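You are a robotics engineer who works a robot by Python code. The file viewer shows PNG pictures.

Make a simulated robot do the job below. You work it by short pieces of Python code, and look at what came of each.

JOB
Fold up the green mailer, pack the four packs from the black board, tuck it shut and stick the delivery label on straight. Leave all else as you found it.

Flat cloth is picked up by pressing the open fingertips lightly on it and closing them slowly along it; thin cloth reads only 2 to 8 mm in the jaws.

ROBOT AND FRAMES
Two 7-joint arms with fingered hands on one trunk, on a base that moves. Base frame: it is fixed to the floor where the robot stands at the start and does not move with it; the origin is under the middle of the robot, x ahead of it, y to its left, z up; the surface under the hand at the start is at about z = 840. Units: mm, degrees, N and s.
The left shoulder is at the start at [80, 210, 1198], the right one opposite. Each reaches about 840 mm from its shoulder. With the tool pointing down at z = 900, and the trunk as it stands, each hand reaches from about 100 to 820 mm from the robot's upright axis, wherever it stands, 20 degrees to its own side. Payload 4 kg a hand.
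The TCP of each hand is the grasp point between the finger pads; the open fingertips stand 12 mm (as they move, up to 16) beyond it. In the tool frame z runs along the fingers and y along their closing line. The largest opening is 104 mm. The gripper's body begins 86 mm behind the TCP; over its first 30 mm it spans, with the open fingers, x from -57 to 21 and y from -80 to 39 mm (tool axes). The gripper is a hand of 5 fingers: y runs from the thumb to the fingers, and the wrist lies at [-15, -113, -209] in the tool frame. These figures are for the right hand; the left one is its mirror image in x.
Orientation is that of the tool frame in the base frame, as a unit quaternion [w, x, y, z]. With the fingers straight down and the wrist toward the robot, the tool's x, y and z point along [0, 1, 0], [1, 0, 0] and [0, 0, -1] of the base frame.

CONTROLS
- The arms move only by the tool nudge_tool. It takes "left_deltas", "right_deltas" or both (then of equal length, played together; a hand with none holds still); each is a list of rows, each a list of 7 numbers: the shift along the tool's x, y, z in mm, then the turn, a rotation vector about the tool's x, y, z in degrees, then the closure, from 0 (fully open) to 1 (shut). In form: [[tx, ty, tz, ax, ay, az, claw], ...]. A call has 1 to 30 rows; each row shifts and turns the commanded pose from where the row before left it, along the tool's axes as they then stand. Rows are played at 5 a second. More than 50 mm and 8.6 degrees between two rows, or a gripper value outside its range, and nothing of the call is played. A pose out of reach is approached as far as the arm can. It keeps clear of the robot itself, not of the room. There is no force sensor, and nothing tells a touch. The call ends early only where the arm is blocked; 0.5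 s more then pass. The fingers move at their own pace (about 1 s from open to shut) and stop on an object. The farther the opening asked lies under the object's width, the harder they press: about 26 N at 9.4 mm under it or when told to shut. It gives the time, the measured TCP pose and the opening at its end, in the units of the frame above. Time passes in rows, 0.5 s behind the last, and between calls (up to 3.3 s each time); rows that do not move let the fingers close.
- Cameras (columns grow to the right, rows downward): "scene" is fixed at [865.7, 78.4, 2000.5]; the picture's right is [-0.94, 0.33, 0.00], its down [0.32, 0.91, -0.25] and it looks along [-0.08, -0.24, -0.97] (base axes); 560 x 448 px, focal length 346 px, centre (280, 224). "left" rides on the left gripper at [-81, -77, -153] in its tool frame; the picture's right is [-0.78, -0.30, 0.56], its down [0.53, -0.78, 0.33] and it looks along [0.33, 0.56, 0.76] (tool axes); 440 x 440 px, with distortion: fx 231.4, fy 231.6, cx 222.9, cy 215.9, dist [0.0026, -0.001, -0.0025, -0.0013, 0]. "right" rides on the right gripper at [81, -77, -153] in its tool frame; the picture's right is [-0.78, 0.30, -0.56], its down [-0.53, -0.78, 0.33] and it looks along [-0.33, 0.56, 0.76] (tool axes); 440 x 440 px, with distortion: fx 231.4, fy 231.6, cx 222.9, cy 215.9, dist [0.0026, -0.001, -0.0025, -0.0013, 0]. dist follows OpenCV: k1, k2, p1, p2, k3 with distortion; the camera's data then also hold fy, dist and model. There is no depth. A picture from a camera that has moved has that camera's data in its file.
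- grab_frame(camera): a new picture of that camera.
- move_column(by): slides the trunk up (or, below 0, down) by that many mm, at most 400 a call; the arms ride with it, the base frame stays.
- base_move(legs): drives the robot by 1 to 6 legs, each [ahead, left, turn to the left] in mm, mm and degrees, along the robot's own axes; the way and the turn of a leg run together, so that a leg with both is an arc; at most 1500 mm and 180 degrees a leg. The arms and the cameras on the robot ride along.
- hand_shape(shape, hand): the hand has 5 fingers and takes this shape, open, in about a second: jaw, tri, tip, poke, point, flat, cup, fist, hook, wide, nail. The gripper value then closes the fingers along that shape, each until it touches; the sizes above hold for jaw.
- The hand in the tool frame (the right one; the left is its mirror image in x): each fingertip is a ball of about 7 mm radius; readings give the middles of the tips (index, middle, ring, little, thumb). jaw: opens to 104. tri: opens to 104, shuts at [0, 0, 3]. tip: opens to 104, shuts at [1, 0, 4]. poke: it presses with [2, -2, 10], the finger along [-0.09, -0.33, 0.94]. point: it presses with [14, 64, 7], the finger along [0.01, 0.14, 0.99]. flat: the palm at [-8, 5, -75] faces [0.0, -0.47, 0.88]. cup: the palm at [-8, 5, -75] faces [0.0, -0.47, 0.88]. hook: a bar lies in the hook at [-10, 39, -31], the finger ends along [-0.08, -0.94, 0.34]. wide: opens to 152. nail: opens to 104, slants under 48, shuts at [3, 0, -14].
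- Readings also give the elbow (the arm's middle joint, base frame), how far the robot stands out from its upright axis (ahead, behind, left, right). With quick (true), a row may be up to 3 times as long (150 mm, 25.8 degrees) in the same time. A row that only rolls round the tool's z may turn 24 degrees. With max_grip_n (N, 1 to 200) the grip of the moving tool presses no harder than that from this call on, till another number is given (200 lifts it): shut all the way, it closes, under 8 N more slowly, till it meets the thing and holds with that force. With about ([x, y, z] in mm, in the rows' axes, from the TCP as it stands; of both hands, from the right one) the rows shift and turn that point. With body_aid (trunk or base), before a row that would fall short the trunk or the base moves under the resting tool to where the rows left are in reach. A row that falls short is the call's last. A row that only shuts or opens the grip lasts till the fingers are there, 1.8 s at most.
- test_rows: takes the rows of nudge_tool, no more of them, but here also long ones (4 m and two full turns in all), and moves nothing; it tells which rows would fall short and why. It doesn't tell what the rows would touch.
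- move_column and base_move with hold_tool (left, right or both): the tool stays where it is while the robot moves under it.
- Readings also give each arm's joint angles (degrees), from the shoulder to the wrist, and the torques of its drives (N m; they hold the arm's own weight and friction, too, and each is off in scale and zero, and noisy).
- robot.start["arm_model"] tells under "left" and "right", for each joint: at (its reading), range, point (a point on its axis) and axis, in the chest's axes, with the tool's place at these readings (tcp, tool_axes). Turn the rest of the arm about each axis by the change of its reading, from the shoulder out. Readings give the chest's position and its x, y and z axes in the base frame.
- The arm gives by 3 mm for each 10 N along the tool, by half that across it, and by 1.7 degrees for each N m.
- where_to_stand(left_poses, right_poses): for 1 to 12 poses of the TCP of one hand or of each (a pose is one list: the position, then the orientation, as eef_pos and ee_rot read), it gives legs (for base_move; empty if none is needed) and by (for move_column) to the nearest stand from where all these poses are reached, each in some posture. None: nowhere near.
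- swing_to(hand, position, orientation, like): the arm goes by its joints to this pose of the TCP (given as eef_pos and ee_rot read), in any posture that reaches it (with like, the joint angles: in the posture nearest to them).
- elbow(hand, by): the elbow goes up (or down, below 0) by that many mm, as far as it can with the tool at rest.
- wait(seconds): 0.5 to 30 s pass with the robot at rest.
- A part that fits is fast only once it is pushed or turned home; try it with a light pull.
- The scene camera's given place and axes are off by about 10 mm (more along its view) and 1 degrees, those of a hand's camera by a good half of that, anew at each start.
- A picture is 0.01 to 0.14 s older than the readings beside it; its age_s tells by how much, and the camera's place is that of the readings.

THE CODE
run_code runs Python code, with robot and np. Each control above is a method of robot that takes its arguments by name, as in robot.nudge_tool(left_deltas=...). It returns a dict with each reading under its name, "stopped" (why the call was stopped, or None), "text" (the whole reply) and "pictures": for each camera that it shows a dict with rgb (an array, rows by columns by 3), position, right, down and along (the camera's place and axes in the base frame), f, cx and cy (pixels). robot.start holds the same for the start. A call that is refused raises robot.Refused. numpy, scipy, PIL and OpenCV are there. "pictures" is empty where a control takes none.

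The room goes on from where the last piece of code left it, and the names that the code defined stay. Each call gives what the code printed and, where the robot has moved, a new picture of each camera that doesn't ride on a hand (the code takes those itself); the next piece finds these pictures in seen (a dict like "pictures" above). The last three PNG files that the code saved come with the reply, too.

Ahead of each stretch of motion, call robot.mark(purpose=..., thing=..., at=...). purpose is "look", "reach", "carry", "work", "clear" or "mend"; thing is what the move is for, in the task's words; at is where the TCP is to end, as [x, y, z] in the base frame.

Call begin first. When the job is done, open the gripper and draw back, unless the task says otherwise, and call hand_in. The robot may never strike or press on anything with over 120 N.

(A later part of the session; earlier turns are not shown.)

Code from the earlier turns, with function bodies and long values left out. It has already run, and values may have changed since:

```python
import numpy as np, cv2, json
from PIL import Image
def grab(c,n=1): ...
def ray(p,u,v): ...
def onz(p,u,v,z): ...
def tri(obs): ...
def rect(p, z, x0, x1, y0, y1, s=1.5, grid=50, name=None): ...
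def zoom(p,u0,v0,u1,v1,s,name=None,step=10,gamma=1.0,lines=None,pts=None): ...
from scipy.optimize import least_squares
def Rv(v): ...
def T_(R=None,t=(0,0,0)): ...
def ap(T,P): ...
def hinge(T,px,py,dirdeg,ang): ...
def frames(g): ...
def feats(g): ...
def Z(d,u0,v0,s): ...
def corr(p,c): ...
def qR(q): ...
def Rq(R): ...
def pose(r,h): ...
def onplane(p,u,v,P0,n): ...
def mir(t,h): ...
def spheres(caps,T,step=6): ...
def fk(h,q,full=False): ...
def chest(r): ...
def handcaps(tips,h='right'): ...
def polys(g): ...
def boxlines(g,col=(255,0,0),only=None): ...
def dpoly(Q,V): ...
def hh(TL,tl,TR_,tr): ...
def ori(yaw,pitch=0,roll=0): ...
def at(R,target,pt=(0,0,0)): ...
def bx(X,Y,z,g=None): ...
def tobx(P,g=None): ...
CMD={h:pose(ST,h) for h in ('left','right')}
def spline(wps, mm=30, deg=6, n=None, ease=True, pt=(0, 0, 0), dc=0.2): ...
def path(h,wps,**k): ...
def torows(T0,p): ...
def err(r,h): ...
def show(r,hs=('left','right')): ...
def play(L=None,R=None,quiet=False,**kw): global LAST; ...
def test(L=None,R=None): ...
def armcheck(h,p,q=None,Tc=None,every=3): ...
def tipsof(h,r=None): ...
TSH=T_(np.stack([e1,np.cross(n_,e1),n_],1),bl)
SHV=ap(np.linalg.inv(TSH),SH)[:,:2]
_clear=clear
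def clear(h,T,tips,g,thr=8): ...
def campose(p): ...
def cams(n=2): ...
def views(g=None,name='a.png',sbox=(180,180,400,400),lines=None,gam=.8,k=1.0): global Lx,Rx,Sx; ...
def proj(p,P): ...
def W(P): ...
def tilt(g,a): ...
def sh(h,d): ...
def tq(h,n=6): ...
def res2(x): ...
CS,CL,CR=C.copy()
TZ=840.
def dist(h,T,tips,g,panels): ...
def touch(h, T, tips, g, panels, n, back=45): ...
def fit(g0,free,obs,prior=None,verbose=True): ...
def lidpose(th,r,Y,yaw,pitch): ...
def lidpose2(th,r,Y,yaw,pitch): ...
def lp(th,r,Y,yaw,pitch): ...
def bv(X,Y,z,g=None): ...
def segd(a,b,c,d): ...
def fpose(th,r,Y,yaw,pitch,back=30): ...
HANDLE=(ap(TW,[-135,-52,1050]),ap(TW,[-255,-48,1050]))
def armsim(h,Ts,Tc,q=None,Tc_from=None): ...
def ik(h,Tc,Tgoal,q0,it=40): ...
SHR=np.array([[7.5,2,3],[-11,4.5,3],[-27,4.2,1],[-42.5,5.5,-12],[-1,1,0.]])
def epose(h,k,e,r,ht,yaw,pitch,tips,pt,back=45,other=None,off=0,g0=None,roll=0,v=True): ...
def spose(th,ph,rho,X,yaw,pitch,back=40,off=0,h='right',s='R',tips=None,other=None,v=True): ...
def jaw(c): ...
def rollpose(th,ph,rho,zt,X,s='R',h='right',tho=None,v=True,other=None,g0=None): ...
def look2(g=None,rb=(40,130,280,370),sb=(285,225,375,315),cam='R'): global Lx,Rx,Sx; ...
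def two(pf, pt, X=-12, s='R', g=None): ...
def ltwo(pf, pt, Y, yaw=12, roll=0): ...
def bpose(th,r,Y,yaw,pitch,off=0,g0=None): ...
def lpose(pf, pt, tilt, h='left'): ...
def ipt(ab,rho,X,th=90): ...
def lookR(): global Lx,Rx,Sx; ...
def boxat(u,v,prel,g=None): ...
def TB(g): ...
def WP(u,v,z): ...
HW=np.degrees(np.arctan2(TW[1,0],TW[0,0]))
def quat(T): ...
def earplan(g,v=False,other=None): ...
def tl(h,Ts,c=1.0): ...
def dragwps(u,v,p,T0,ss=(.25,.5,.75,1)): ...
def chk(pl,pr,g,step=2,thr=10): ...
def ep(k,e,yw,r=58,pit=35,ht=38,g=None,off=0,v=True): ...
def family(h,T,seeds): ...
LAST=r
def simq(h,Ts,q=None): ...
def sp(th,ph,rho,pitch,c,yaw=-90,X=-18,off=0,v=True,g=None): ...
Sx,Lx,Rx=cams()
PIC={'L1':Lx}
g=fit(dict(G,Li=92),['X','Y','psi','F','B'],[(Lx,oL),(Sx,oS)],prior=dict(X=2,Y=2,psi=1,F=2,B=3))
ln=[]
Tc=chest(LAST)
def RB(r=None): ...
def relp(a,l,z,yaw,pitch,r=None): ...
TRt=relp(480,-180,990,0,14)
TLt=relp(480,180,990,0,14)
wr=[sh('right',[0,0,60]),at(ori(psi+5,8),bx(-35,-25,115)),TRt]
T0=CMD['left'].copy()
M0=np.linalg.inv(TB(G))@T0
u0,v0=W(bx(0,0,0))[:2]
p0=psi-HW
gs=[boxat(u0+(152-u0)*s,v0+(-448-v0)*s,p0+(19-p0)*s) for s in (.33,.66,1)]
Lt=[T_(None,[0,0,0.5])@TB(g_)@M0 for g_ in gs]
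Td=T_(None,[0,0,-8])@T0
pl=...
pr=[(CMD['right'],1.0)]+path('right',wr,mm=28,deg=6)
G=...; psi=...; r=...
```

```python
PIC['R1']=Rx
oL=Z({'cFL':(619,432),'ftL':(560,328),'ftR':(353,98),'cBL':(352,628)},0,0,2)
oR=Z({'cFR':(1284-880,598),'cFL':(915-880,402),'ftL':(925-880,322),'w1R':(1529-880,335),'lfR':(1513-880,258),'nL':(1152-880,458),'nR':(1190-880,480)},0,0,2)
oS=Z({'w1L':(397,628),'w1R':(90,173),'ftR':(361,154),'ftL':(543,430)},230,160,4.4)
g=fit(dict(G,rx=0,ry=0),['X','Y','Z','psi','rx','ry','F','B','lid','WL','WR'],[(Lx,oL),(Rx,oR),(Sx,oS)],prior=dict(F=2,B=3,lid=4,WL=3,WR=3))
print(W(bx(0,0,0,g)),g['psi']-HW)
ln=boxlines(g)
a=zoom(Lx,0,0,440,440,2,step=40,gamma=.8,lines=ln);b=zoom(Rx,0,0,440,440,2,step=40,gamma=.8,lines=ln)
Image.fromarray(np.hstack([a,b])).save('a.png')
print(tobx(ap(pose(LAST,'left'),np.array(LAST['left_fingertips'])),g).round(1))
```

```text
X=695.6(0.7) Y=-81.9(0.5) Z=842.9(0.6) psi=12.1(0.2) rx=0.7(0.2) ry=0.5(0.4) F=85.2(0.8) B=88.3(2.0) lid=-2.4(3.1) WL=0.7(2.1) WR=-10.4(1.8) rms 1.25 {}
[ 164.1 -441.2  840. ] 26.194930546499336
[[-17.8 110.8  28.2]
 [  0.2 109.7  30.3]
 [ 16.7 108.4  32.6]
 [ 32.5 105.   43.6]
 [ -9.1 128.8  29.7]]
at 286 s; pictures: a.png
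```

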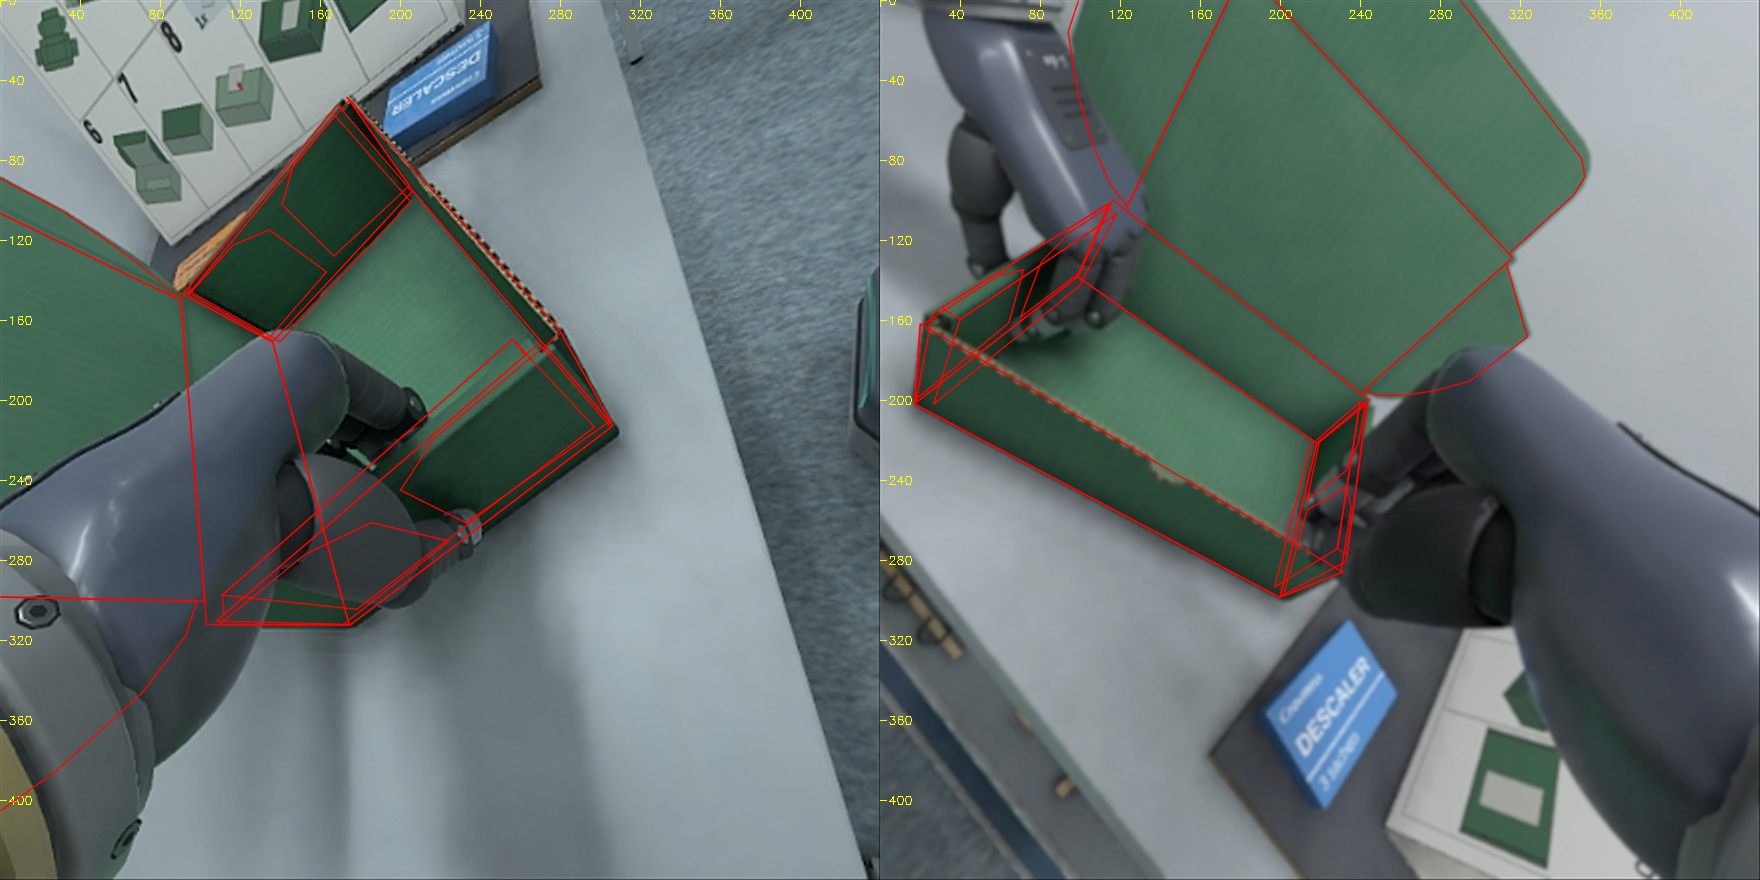

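```python
G=dict(g,rx=0,ry=0,Z=TZ+2);psi=G['psi']
T0=CMD['left'].copy()
wl=[(T0,0.68),(T_(None,bv(-8,0,62))@T0,0.6),(at(ori(psi-60,8),bx(-70,150,135)),0.4),(TLt,0.1)]
pl=path('left',wl,mm=30,deg=7,dc=.16);print(len(pl))
chk(pl,None,G,thr=15)
q=simq('left',[w[0] for w in wl]);print(armsim('left',[w[0] for w in wl],Tc))
def legs(pts,r=None):
    x,y,h=(r or LAST)['robot x, y, heading'];out=[]
    for u,v,hr in pts:
        p=WP(u,v,0);h2=hr+HW;d=np.array([p[0]-x,p[1]-y]);th=np.radians(h2-h)
        c,s=np.cos(np.radians(h)),np.sin(np.radians(h));d=np.array([c*d[0]+s*d[1],-s*d[0]+c*d[1]])
        if abs(th)>1e-3:
            V=np.array([[np.sin(th),-(1-np.cos(th))],[1-np.cos(th),np.sin(th)]])/th;d=np.linalg.solve(V,d)
        out.append([float(d[0]),float(d[1]),float(h2-h)]);x,y,h=p[0],p[1],h2
    return out
def simbase(lg,hands,r=None,n=12):
    B0=RB(r);B=B0.copy();worst={}
    for a,l,t in lg:
        for i in range(n):
            B=B@T_(Rv([0,0,t/n/2]))@T_(None,(a/n,l/n,0))@T_(Rv([0,0,t/n/2]))
            for h,(T,tips) in hands.items():
                Tn=B@np.linalg.inv(B0)@T
                P,Rr,N=spheres(handcaps(tips,h),Tn,10);d=(dpoly(ap(np.linalg.inv(TSH),P),SHV)-Rr).min()
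                worst[h+' sheet']=min(worst.get(h+' sheet',999),round(d))
                for k,x in _clear(h,Tn,tips,G,60).items(): worst[h+' '+k]=min(worst.get(h+' '+k,999),round(x[1]))
    return worst,W(B[:3,3]).round(),{h:W((B@np.linalg.inv(B0)@T)[:3,3]).round() for h,(T,t) in hands.items()}
for pts in ([(-520,-700,10),(-520,-1060,10)],[(-540,-1060,8)]):
    lg=legs(pts);print(np.round(lg),simbase(lg,{'left':(TLt,jaw(.1)),'right':(CMD['right'],SHR)}))
```

```text
20
0 {'L': ('tc', -2.7), 'Lg': ('ta', 6.9), 'Li': ('f0c', -3.3), 'FL': ('tc', -2.4), 'BL': ('tc', 9.0)}  ('palm', 'f0b', 157)
2 {'L': ('ta', 10.6), 'Lg': ('ta', 12.6), 'Li': ('f0c', 10.0), 'FL': ('tc', 11.0)}  ('palm', 'f0b', 156)
4 {}  ('f0a', 'f0b', 136)
6 {}  ('f0a', 'f0b', 135)
8 {}  ('f0a', 'f0a', 141)
10 {}  ('cam', 'cam', 126)
12 {}  ('cam', 'cam', 114)
14 {}  ('cam', 'cam', 114)
16 {}  ('cam', 'cam', 124)
18 {}  ('cam', 'cam', 141)
19 {}  ('cam', 'cam', 146)
     [3, 78, -91, 27, 123, -71, -82] 0 [-216. -215. 1136.]
     [7, 84, -90, 36, 122, -73, -74] 0 [-224. -194. 1167.]
     [35, 91, -97, 86, 101, -39, -14] 0 [-335. -102. 1203.]
     [59, 93, -100, 126, 35, -66, 83] 0 [-458.  -74. 1215.]
({'e': 0, 'lim': 21, 'hand': 98, 'wall': 19, 'elbz': 9999, 'j': 4}, [59, 94, -101, 126, 35, -65, 84], array([-457.,  -74., 1221.]))
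[[-104.  -74.  -16.]
 [ -63. -355.    0.]] ({'left sheet': 103, 'right sheet': 60}, array([ -520., -1060.,     0.]), {'left': array([ -79., -799.,  990.]), 'right': array([  -16., -1154.,   990.])})
[[-229. -415.  -18.]] ({'left sheet': 113, 'right sheet': 0}, array([ -540., -1060.,     0.]), {'left': array([ -90., -815.,  990.]), 'right': array([  -40., -1172.,   990.])})
at 286 s; pictures: none, as the robot has not moved
```

```python
Tl=at(ori(psi-80,4),bx(-35,125,118))
q0=simq('left',[T0,T_(None,bv(-8,0,62))@T0,Tl])
q1,e,p=ik('left',Tc,TLt,[30,24,-38,126,5,-94,16],100);print(q1.round(),e)
for s in np.linspace(0,1,9):
    T,p,a=fk('left',q0+(q1-q0)*s,True);T=Tc@T;p=ap(Tc,p)
    print(W(T[:3,3]).round(),W(p[3]).round(),clear('left',T,jaw(.4),G,50),hh(T,jaw(.4),CMD['right'],SHR),round(min(segd(p[3],p[5],*HANDLE)-55,segd(p[1],p[3],*HANDLE)-60)))
```

```text
[3, 78, -91, 27, 123, -71, -82] 0 [-216. -215. 1136.]
     [7, 84, -90, 36, 122, -73, -74] 0 [-224. -194. 1167.]
     [20, 86, -92, 60, 117, -57, -50] 0 [-272. -143. 1176.]
[ 30.  24. -38. 126.   5. -94.  15.] 0.04005575864359927
[  78. -344.  958.] [-272. -143. 1176.] {'L': ('f1c', 46.3), 'Lg': ('f1c', 39.4), 'Li': ('f1c', 40.7), 'FL': ('tc', 49.1)} ('f0a', 'f0a', 135) 98
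[  41. -374.  933.] [-282. -143. 1133.] {'F': ('f0c', 11.5), 'L': ('tc', 26.5), 'Lg': ('tc', 29.3), 'Li': ('f1c', 28.4), 'FL': ('tc', 27.6)} ('f0a', 'f0b', 108) 69
[  15. -392.  923.] [-294. -149. 1092.] {'F': ('f1c', 2.0), 'L': ('f2c', 38.8), 'Lg': ('f2c', 30.7), 'Li': ('f2c', 28.3), 'FL': ('tc', 34.2)} ('f0a', 'f0c', 97) 56
[   1. -396.  924.] [-310. -159. 1053.] {'F': ('f2c', 4.1), 'L': ('f2c', 36.3), 'Lg': ('f3c', 29.7), 'Li': ('f2c', 28.4), 'FL': ('f2c', 35.6)} ('f0a', 'f0c', 97) 64
[  -6. -388.  933.] [-328. -174. 1018.] {'F': ('f2c', 15.4), 'L': ('f2c', 26.6), 'Lg': ('f2c', 21.6), 'Li': ('f2c', 22.1), 'FL': ('f2c', 27.2)} ('cam', 'cam', 97) 90
[ -12. -365.  948.] [-348. -194.  985.] {'F': ('f1c', 28.5), 'L': ('f1c', 29.6), 'Lg': ('f1c', 29.4), 'Li': ('f1c', 32.7), 'FL': ('f1c', 30.6)} ('cam', 'cam', 96) 123
[ -24. -327.  965.] [-370. -218.  958.] {} ('cam', 'cam', 101) 149
[ -50. -277.  980.] [-392. -246.  935.] {} ('cam', 'cam', 117) 168
[ -95. -223.  990.] [-415. -278.  917.] {} ('cam', 'cam', 146) 184
at 286 s; pictures: none, as the robot has not moved
```

```python
Tl=at(ori(psi-75,6),bx(-50,150,160))
q0=simq('left',[T0,T_(None,bv(-8,0,62))@T0,Tl])
ok=True
for s in np.linspace(0,1,9):
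    T,p,a=fk('left',q0+(q1-q0)*s,True);T=Tc@T;p=ap(Tc,p);c=clear('left',T,jaw(.4),G,60);hd=min(segd(p[3],p[5],*HANDLE)-55,segd(p[1],p[3],*HANDLE)-60)
    print(W(T[:3,3]).round(),W(p[3]).round(),c,hh(T,jaw(.4),CMD['right'],SHR),round(hd));ok&=all(x[1]>35 for x in c.values()) and hd>30
print(ok)
if ok:
    wl=[(T0,0.68),(T_(None,bv(-8,0,62))@T0,0.55),(Tl,0.1)]
    robot.mark(purpose='clear',thing='mailer left side wall',at=TLt[:3,3].tolist())
    r=play(path('left',wl,mm=28,deg=7,dc=.16))
    views(G,sbox=(230,160,400,320))
```

```text
[3, 78, -91, 27, 123, -71, -82] 0 [-216. -215. 1136.]
     [7, 84, -90, 36, 122, -73, -74] 0 [-224. -194. 1167.]
     [29, 90, -90, 71, 117, -55, -42] 0 [-308. -117. 1197.]
[  53. -329. 1000.] [-308. -117. 1197.] {} ('f0b', 'f0a', 149) 111
[  26. -357.  977.] [-310. -119. 1152.] {'F': ('f0c', 55.9), 'L': ('f1c', 57.3), 'Lg': ('f1c', 52.4), 'Li': ('f1c', 54.9), 'FL': ('f1c', 59.8)} ('f0a', 'f0a', 124) 76
[   8. -374.  966.] [-317. -127. 1107.] {'F': ('f1c', 44.2), 'L': ('f1c', 50.5), 'Lg': ('f2c', 45.5), 'Li': ('f2c', 47.7), 'FL': ('f1c', 52.2)} ('f0a', 'f0b', 113) 56
[  -2. -379.  964.] [-327. -141. 1065.] {'F': ('f1c', 44.0), 'L': ('f2c', 49.9), 'Lg': ('f2c', 45.2), 'Li': ('f2c', 47.5), 'FL': ('f1c', 51.9)} ('f0a', 'f0b', 112) 58
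[  -7. -371.  968.] [-340. -160. 1026.] {'F': ('f1c', 49.9), 'L': ('f1c', 51.7), 'Lg': ('f1c', 49.5), 'Li': ('f1c', 52.1), 'FL': ('f1c', 53.2)} ('cam', 'cam', 106) 82
[ -12. -350.  977.] [-355. -184.  991.] {'F': ('f0c', 59.3), 'L': ('f0c', 59.8), 'Lg': ('f1c', 58.4)} ('cam', 'cam', 104) 115
[ -24. -315.  986.] [-373. -212.  961.] {} ('cam', 'cam', 108) 143
[ -50. -271.  991.] [-393. -243.  936.] {} ('cam', 'cam', 121) 166
[ -95. -223.  990.] [-415. -278.  917.] {} ('cam', 'cam', 146) 184
True
left tcp [616.4, 55.6, 1001.0] err [1.1 1.3 1. ] [-0.1  0.   0.4] gap 94.0 q [30, 93, -94, 72, 122, -52, -43] elbW [-310. -116. 1217.]
at 293 s; pictures: scene, a.png, s.png
```

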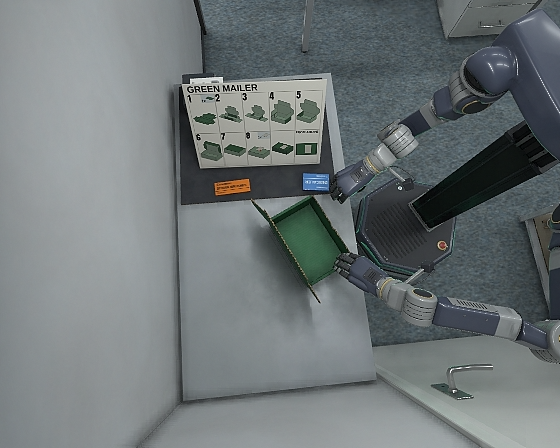

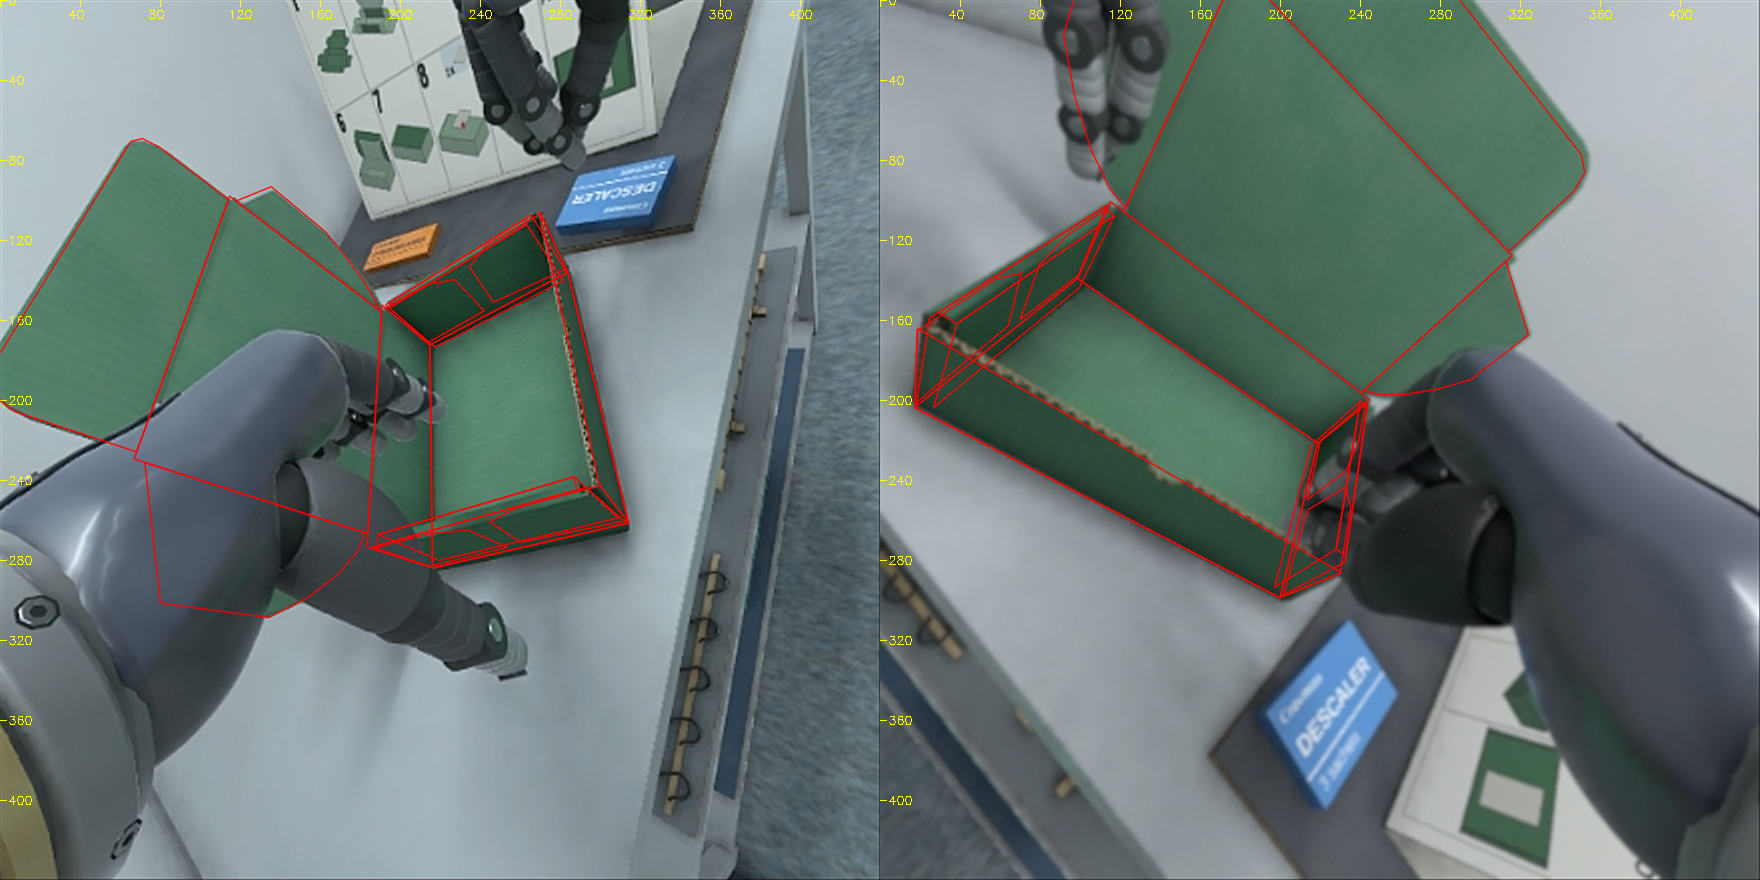

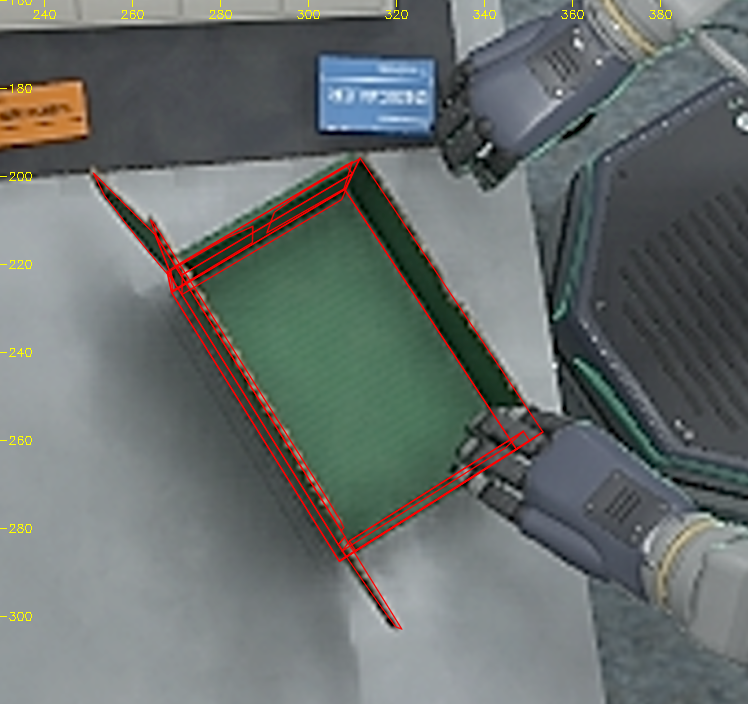

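```python
Lz=corr(grab('left',4),CL);Rz=corr(grab('right',4),CR);PIC['L2']=Lz;PIC['R2']=Rz
a=zoom(Lz,170,70,350,200,7,'a.png',gamma=.6)
b=zoom(Rz,10,90,140,210,7,gamma=.6);c=zoom(Rz,160,295,290,415,7,gamma=.7)
Image.fromarray(np.hstack([b,c])).save('b.png')
zoom(Sx,205,165,340,205,11,'s.png',gamma=.8)
```

```text
at 299 s; pictures: a.png, b.png, s.png
```

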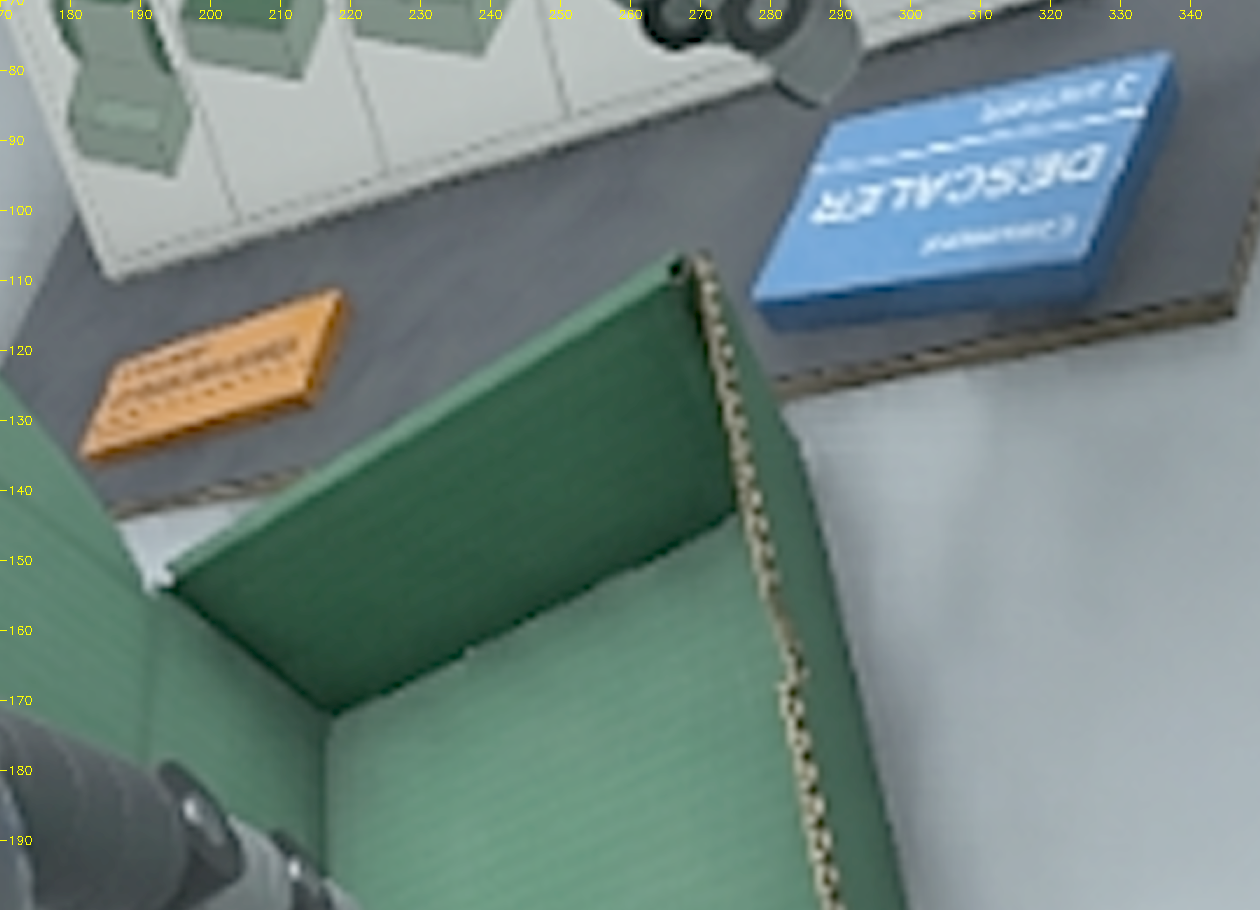

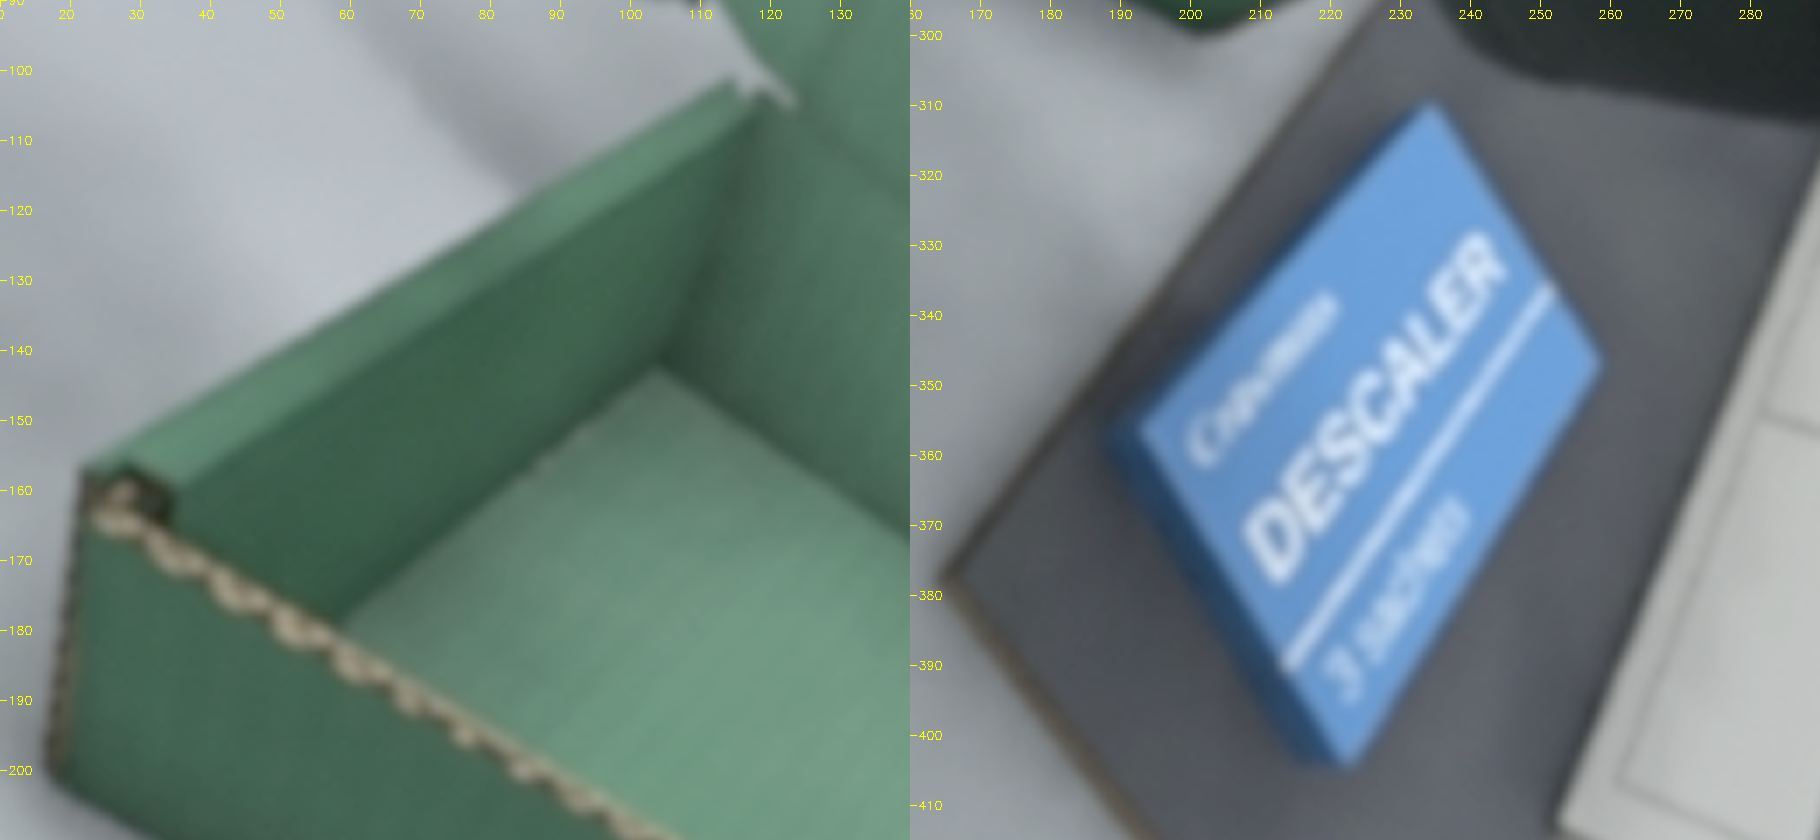

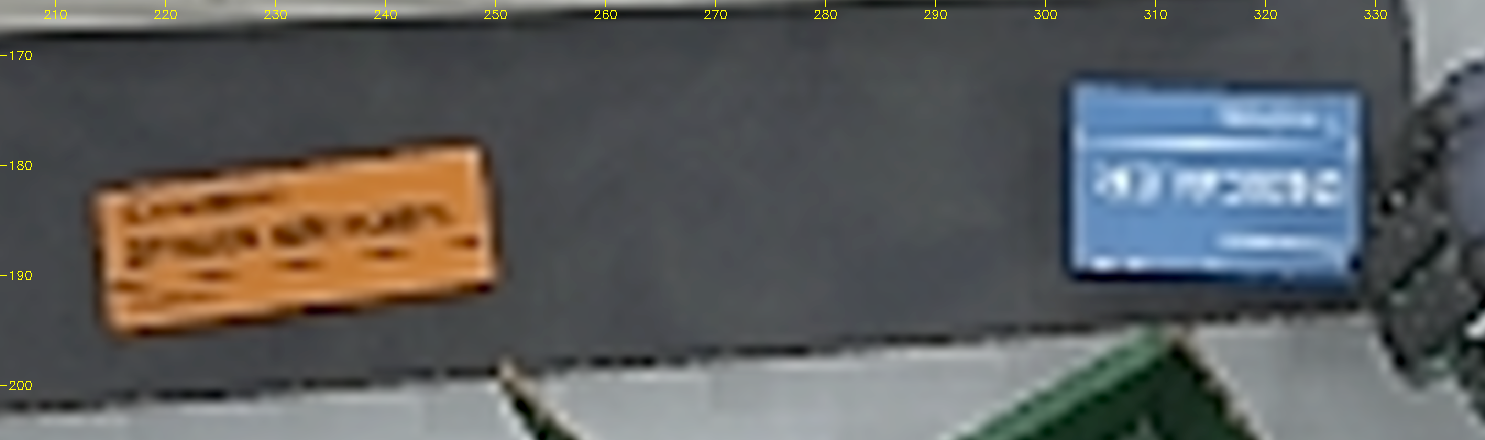

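```python
def packfit(obs,x0,zb=None):
    # obs: [(cam,{corner:(u,v)})]; x=(u,v,ang,L,Wd,ztop,zbot); corners A(+,+) B(+,-) C(-,-) D(-,+), lower case = bottom
    def cor(x):
        c,s=np.cos(np.radians(x[2])),np.sin(np.radians(x[2]));o={}
        for k,(a,b) in dict(A=(1,1),B=(1,-1),C=(-1,-1),D=(-1,1)).items():
            u=x[0]+a*x[3]/2*c-b*x[4]/2*s;v=x[1]+a*x[3]/2*s+b*x[4]/2*c
            o[k]=WP(u,v,x[5]);o[k.lower()]=WP(u,v,x[6])
        return o
    def rs(x):
        o=cor(x);return np.concatenate([(proj(p,o[k])-d[k])/(0.5 if p['f']>300 else 1) for p,d in obs for k in d]+[[(x[6]-(zb or 848))/(0.3 if zb else 3)]])
    s=least_squares(rs,x0,loss='soft_l1',f_scale=2);sd=np.sqrt(np.diag(np.linalg.inv(s.jac.T@s.jac)))
    print('u,v,ang,L,W,top,bot',s.x.round(1),'sd',sd.round(1),'rms',np.sqrt(np.mean(s.fun**2)).round(2));return s.x,cor(s.x)
bl,blc=packfit([(Lz,Z(dict(A=(752,299),B=(836,121),C=(1171,54),D=(1084,259),d=(1093,305),a=(775,331)),170,70,7)),(Rz,Z(dict(A=(522,101),B=(692,362),C=(437,768),D=(228,428),d=(195,440)),160,295,7)),(Sx,Z(dict(A=(1070,271),B=(1073,84),C=(1362,93)),205,165,11))],[112,-652,-7,92,63,868,848])
og,ogc=packfit([(Lz,Z(dict(A=(80,450),B=(120,357),C=(341,290),D=(305,395),d=(312,407)),170,70,7)),(Sx,Z(dict(A=(110,331),B=(95,190),C=(483,143),D=(497,283)),205,165,11))],[400,-690,2,125,48,860,848])
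print(W(tri([(Lz,170+1232/7,70+293/7),(Rz,160+35/7,295+575/7)])[0]))
```

```text
u,v,ang,L,W,top,bot [ 116.4 -653.3   -7.5   89.3   60.8  860.3  846.3] sd [0.7 0.9 0.6 1.1 1.  1.4 1.7] rms 1.11
u,v,ang,L,W,top,bot [ 405.2 -663.4    1.6  122.1   47.3  854.6  847.4] sd [0.9 1.1 0.8 1.6 1.8 1.8 2.2] rms 0.76
[  46.1 -611.9  843.7]
at 299 s; pictures: none, as the robot has not moved
```

```python
robot.mark(purpose='clear',thing='mailer',at=TLt[:3,3].tolist())
r=robot.swing_to(hand='left',position=TLt[:3,3].tolist(),orientation=quat(TLt),like=q1.tolist());LAST=r;print(r['stopped']);CMD['left']=TLt.copy();show(r)
def drive(pts,purpose,thing):
    global LAST
    lg=legs(pts);B0=RB()
    B1=T_(Rv([0,0,pts[-1][2]+HW]),WP(pts[-1][0],pts[-1][1],0))
    robot.mark(purpose=purpose,thing=thing,at=(B1@np.linalg.inv(B0)@CMD['right'])[:3,3].tolist())
    r=robot.base_move(legs=lg);LAST=r;D=RB(r)@np.linalg.inv(B0)
    for h in CMD: CMD[h]=D@CMD[h]
    print('stopped',r['stopped'],'base W',W(RB()[:3,3]).round(),round(r['robot x, y, heading'][2]-HW,1));show(r)
    return r
r=drive([(-520,-700,10),(-520,-1070,10)],'reach','the two packs behind the sheet')
views(None,sbox=(160,0,400,200))
```

```text
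None
left tcp [498.9, 194.1, 990.5] err [1.4 1.1 0.5] [-0.2  0.1  0.1] gap 94.0 q [61, 70, -88, 126, 30, -78, 63] elbW [-468.  -89. 1092.]
right tcp [573.5, -157.1, 990.6] err [-0.7  1.6  0.6] [ 0.1  0.3 -0. ] gap 0.0 q [30, 25, -39, 126, 5, -95, 16] elbW [-164. -772.  916.]
stopped None base W [ -514. -1081.     0.] 10.3
left tcp [369.6, -383.0, 989.5] err [-3.7  6.4 -0.5] [-0.3  0.1  0.2] gap 94.0 q [61, 70, -88, 126, 29, -78, 63] elbW [-402. -583. 1095.]
right tcp [345.9, -741.4, 989.8] err [-3.5  7.2 -0.2] [0.1 0.2 0.1] gap 0.0 q [30, 25, -39, 126, 5, -95, 16] elbW [ -303. -1318.   916.]
at 310 s; pictures: scene, a.png, s.png
```

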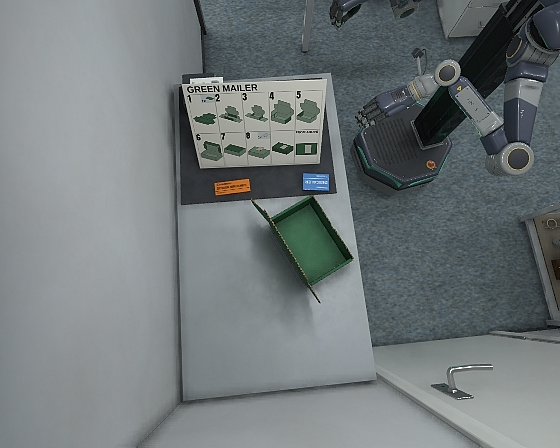

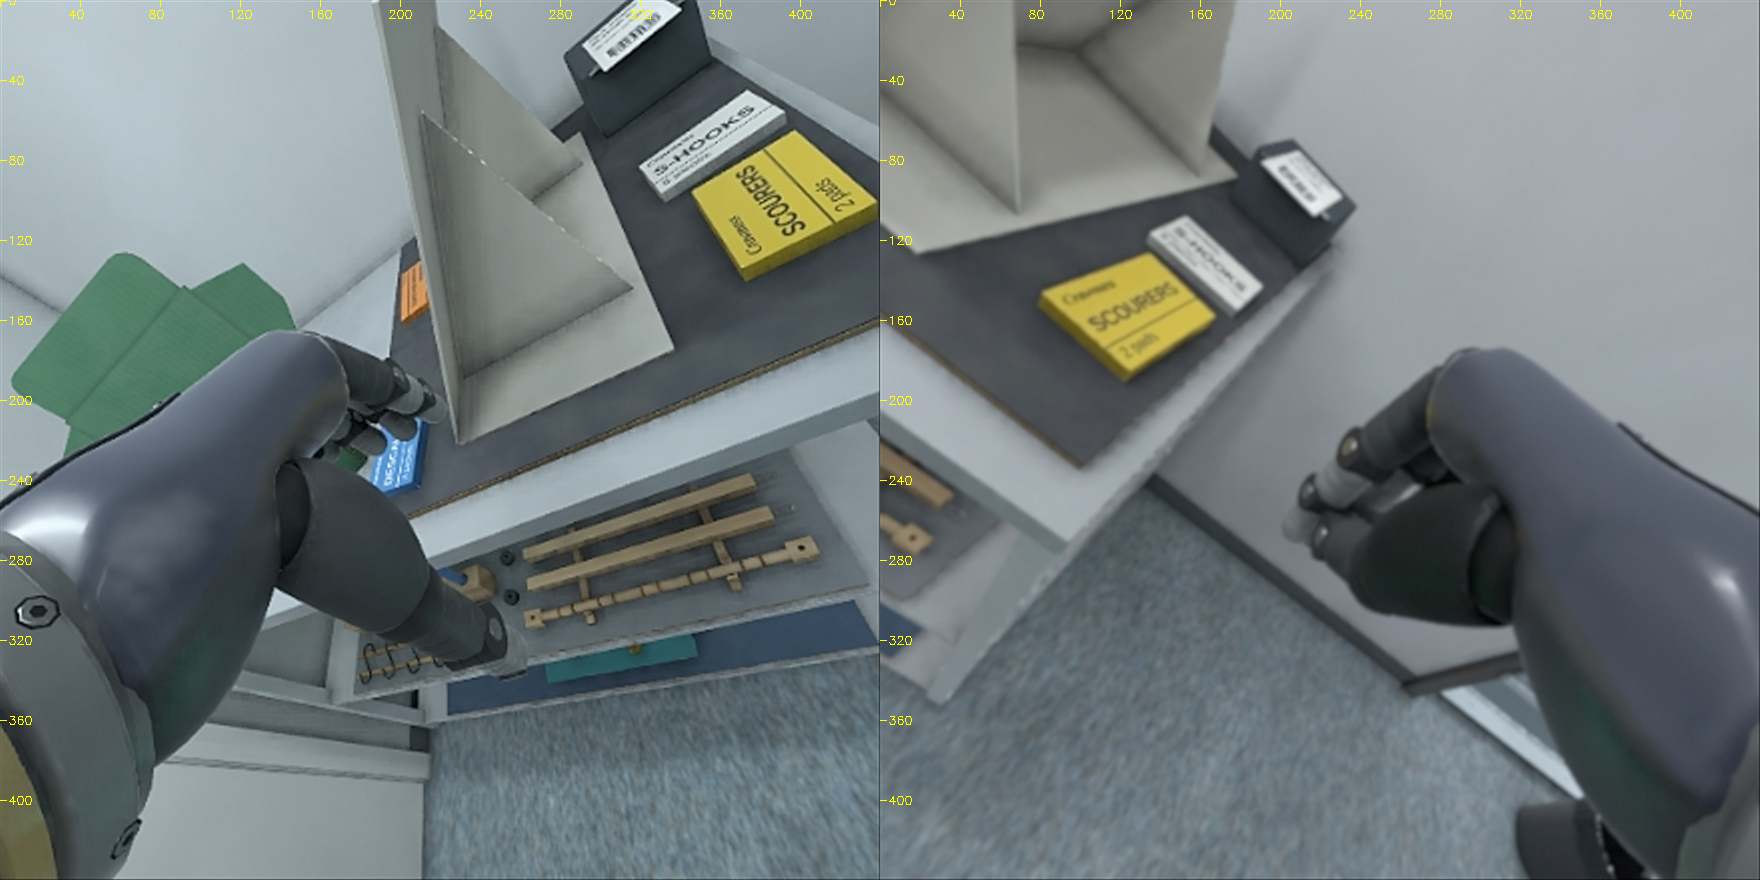

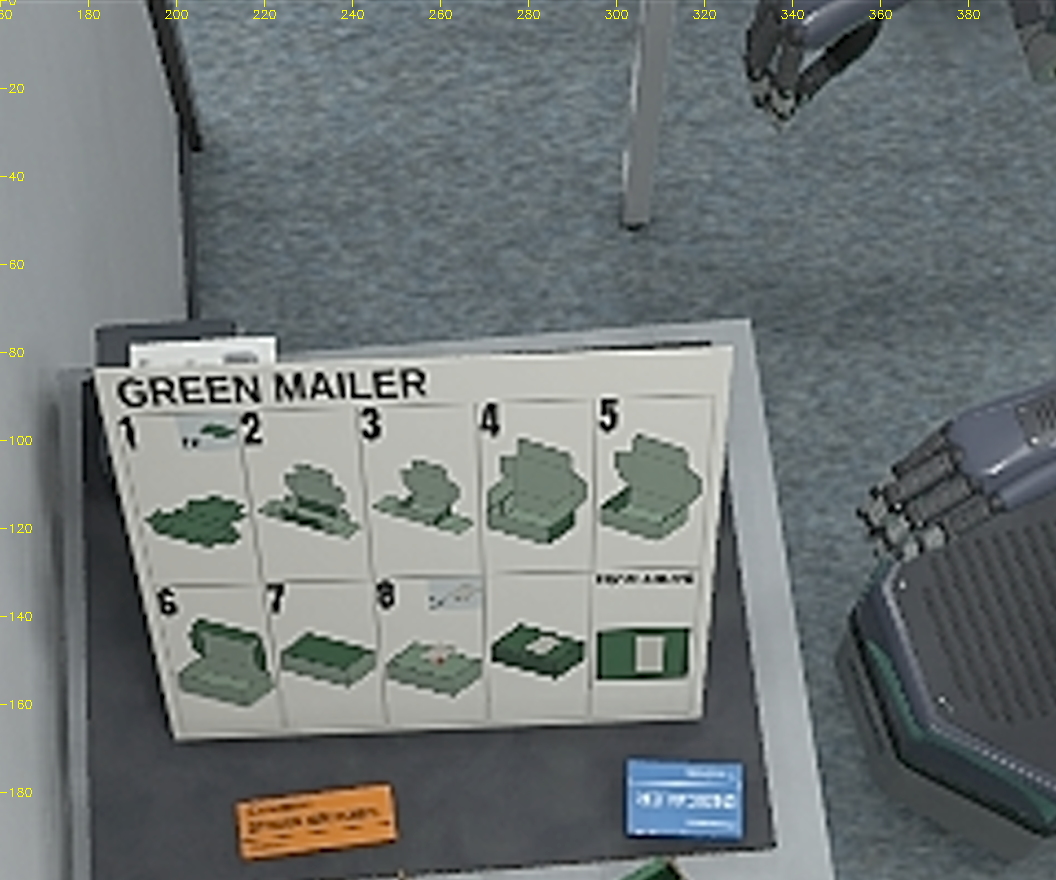

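```python
for h in CMD: CMD[h]=T_(None,[-3.6,5.5,0])@CMD[h]
Lz=corr(grab('left',4),CL);Rz=corr(grab('right',4),CR);PIC['L3']=Lz;PIC['R3']=Rz
zoom(Lz,270,0,440,150,7,'a.png',gamma=.7)
zoom(Rz,70,60,250,200,7,'b.png',gamma=.7)
zoom(Sx,175,65,235,95,18,'s.png',gamma=.8,step=5)
```

```text
at 316 s; pictures: a.png, b.png, s.png
```

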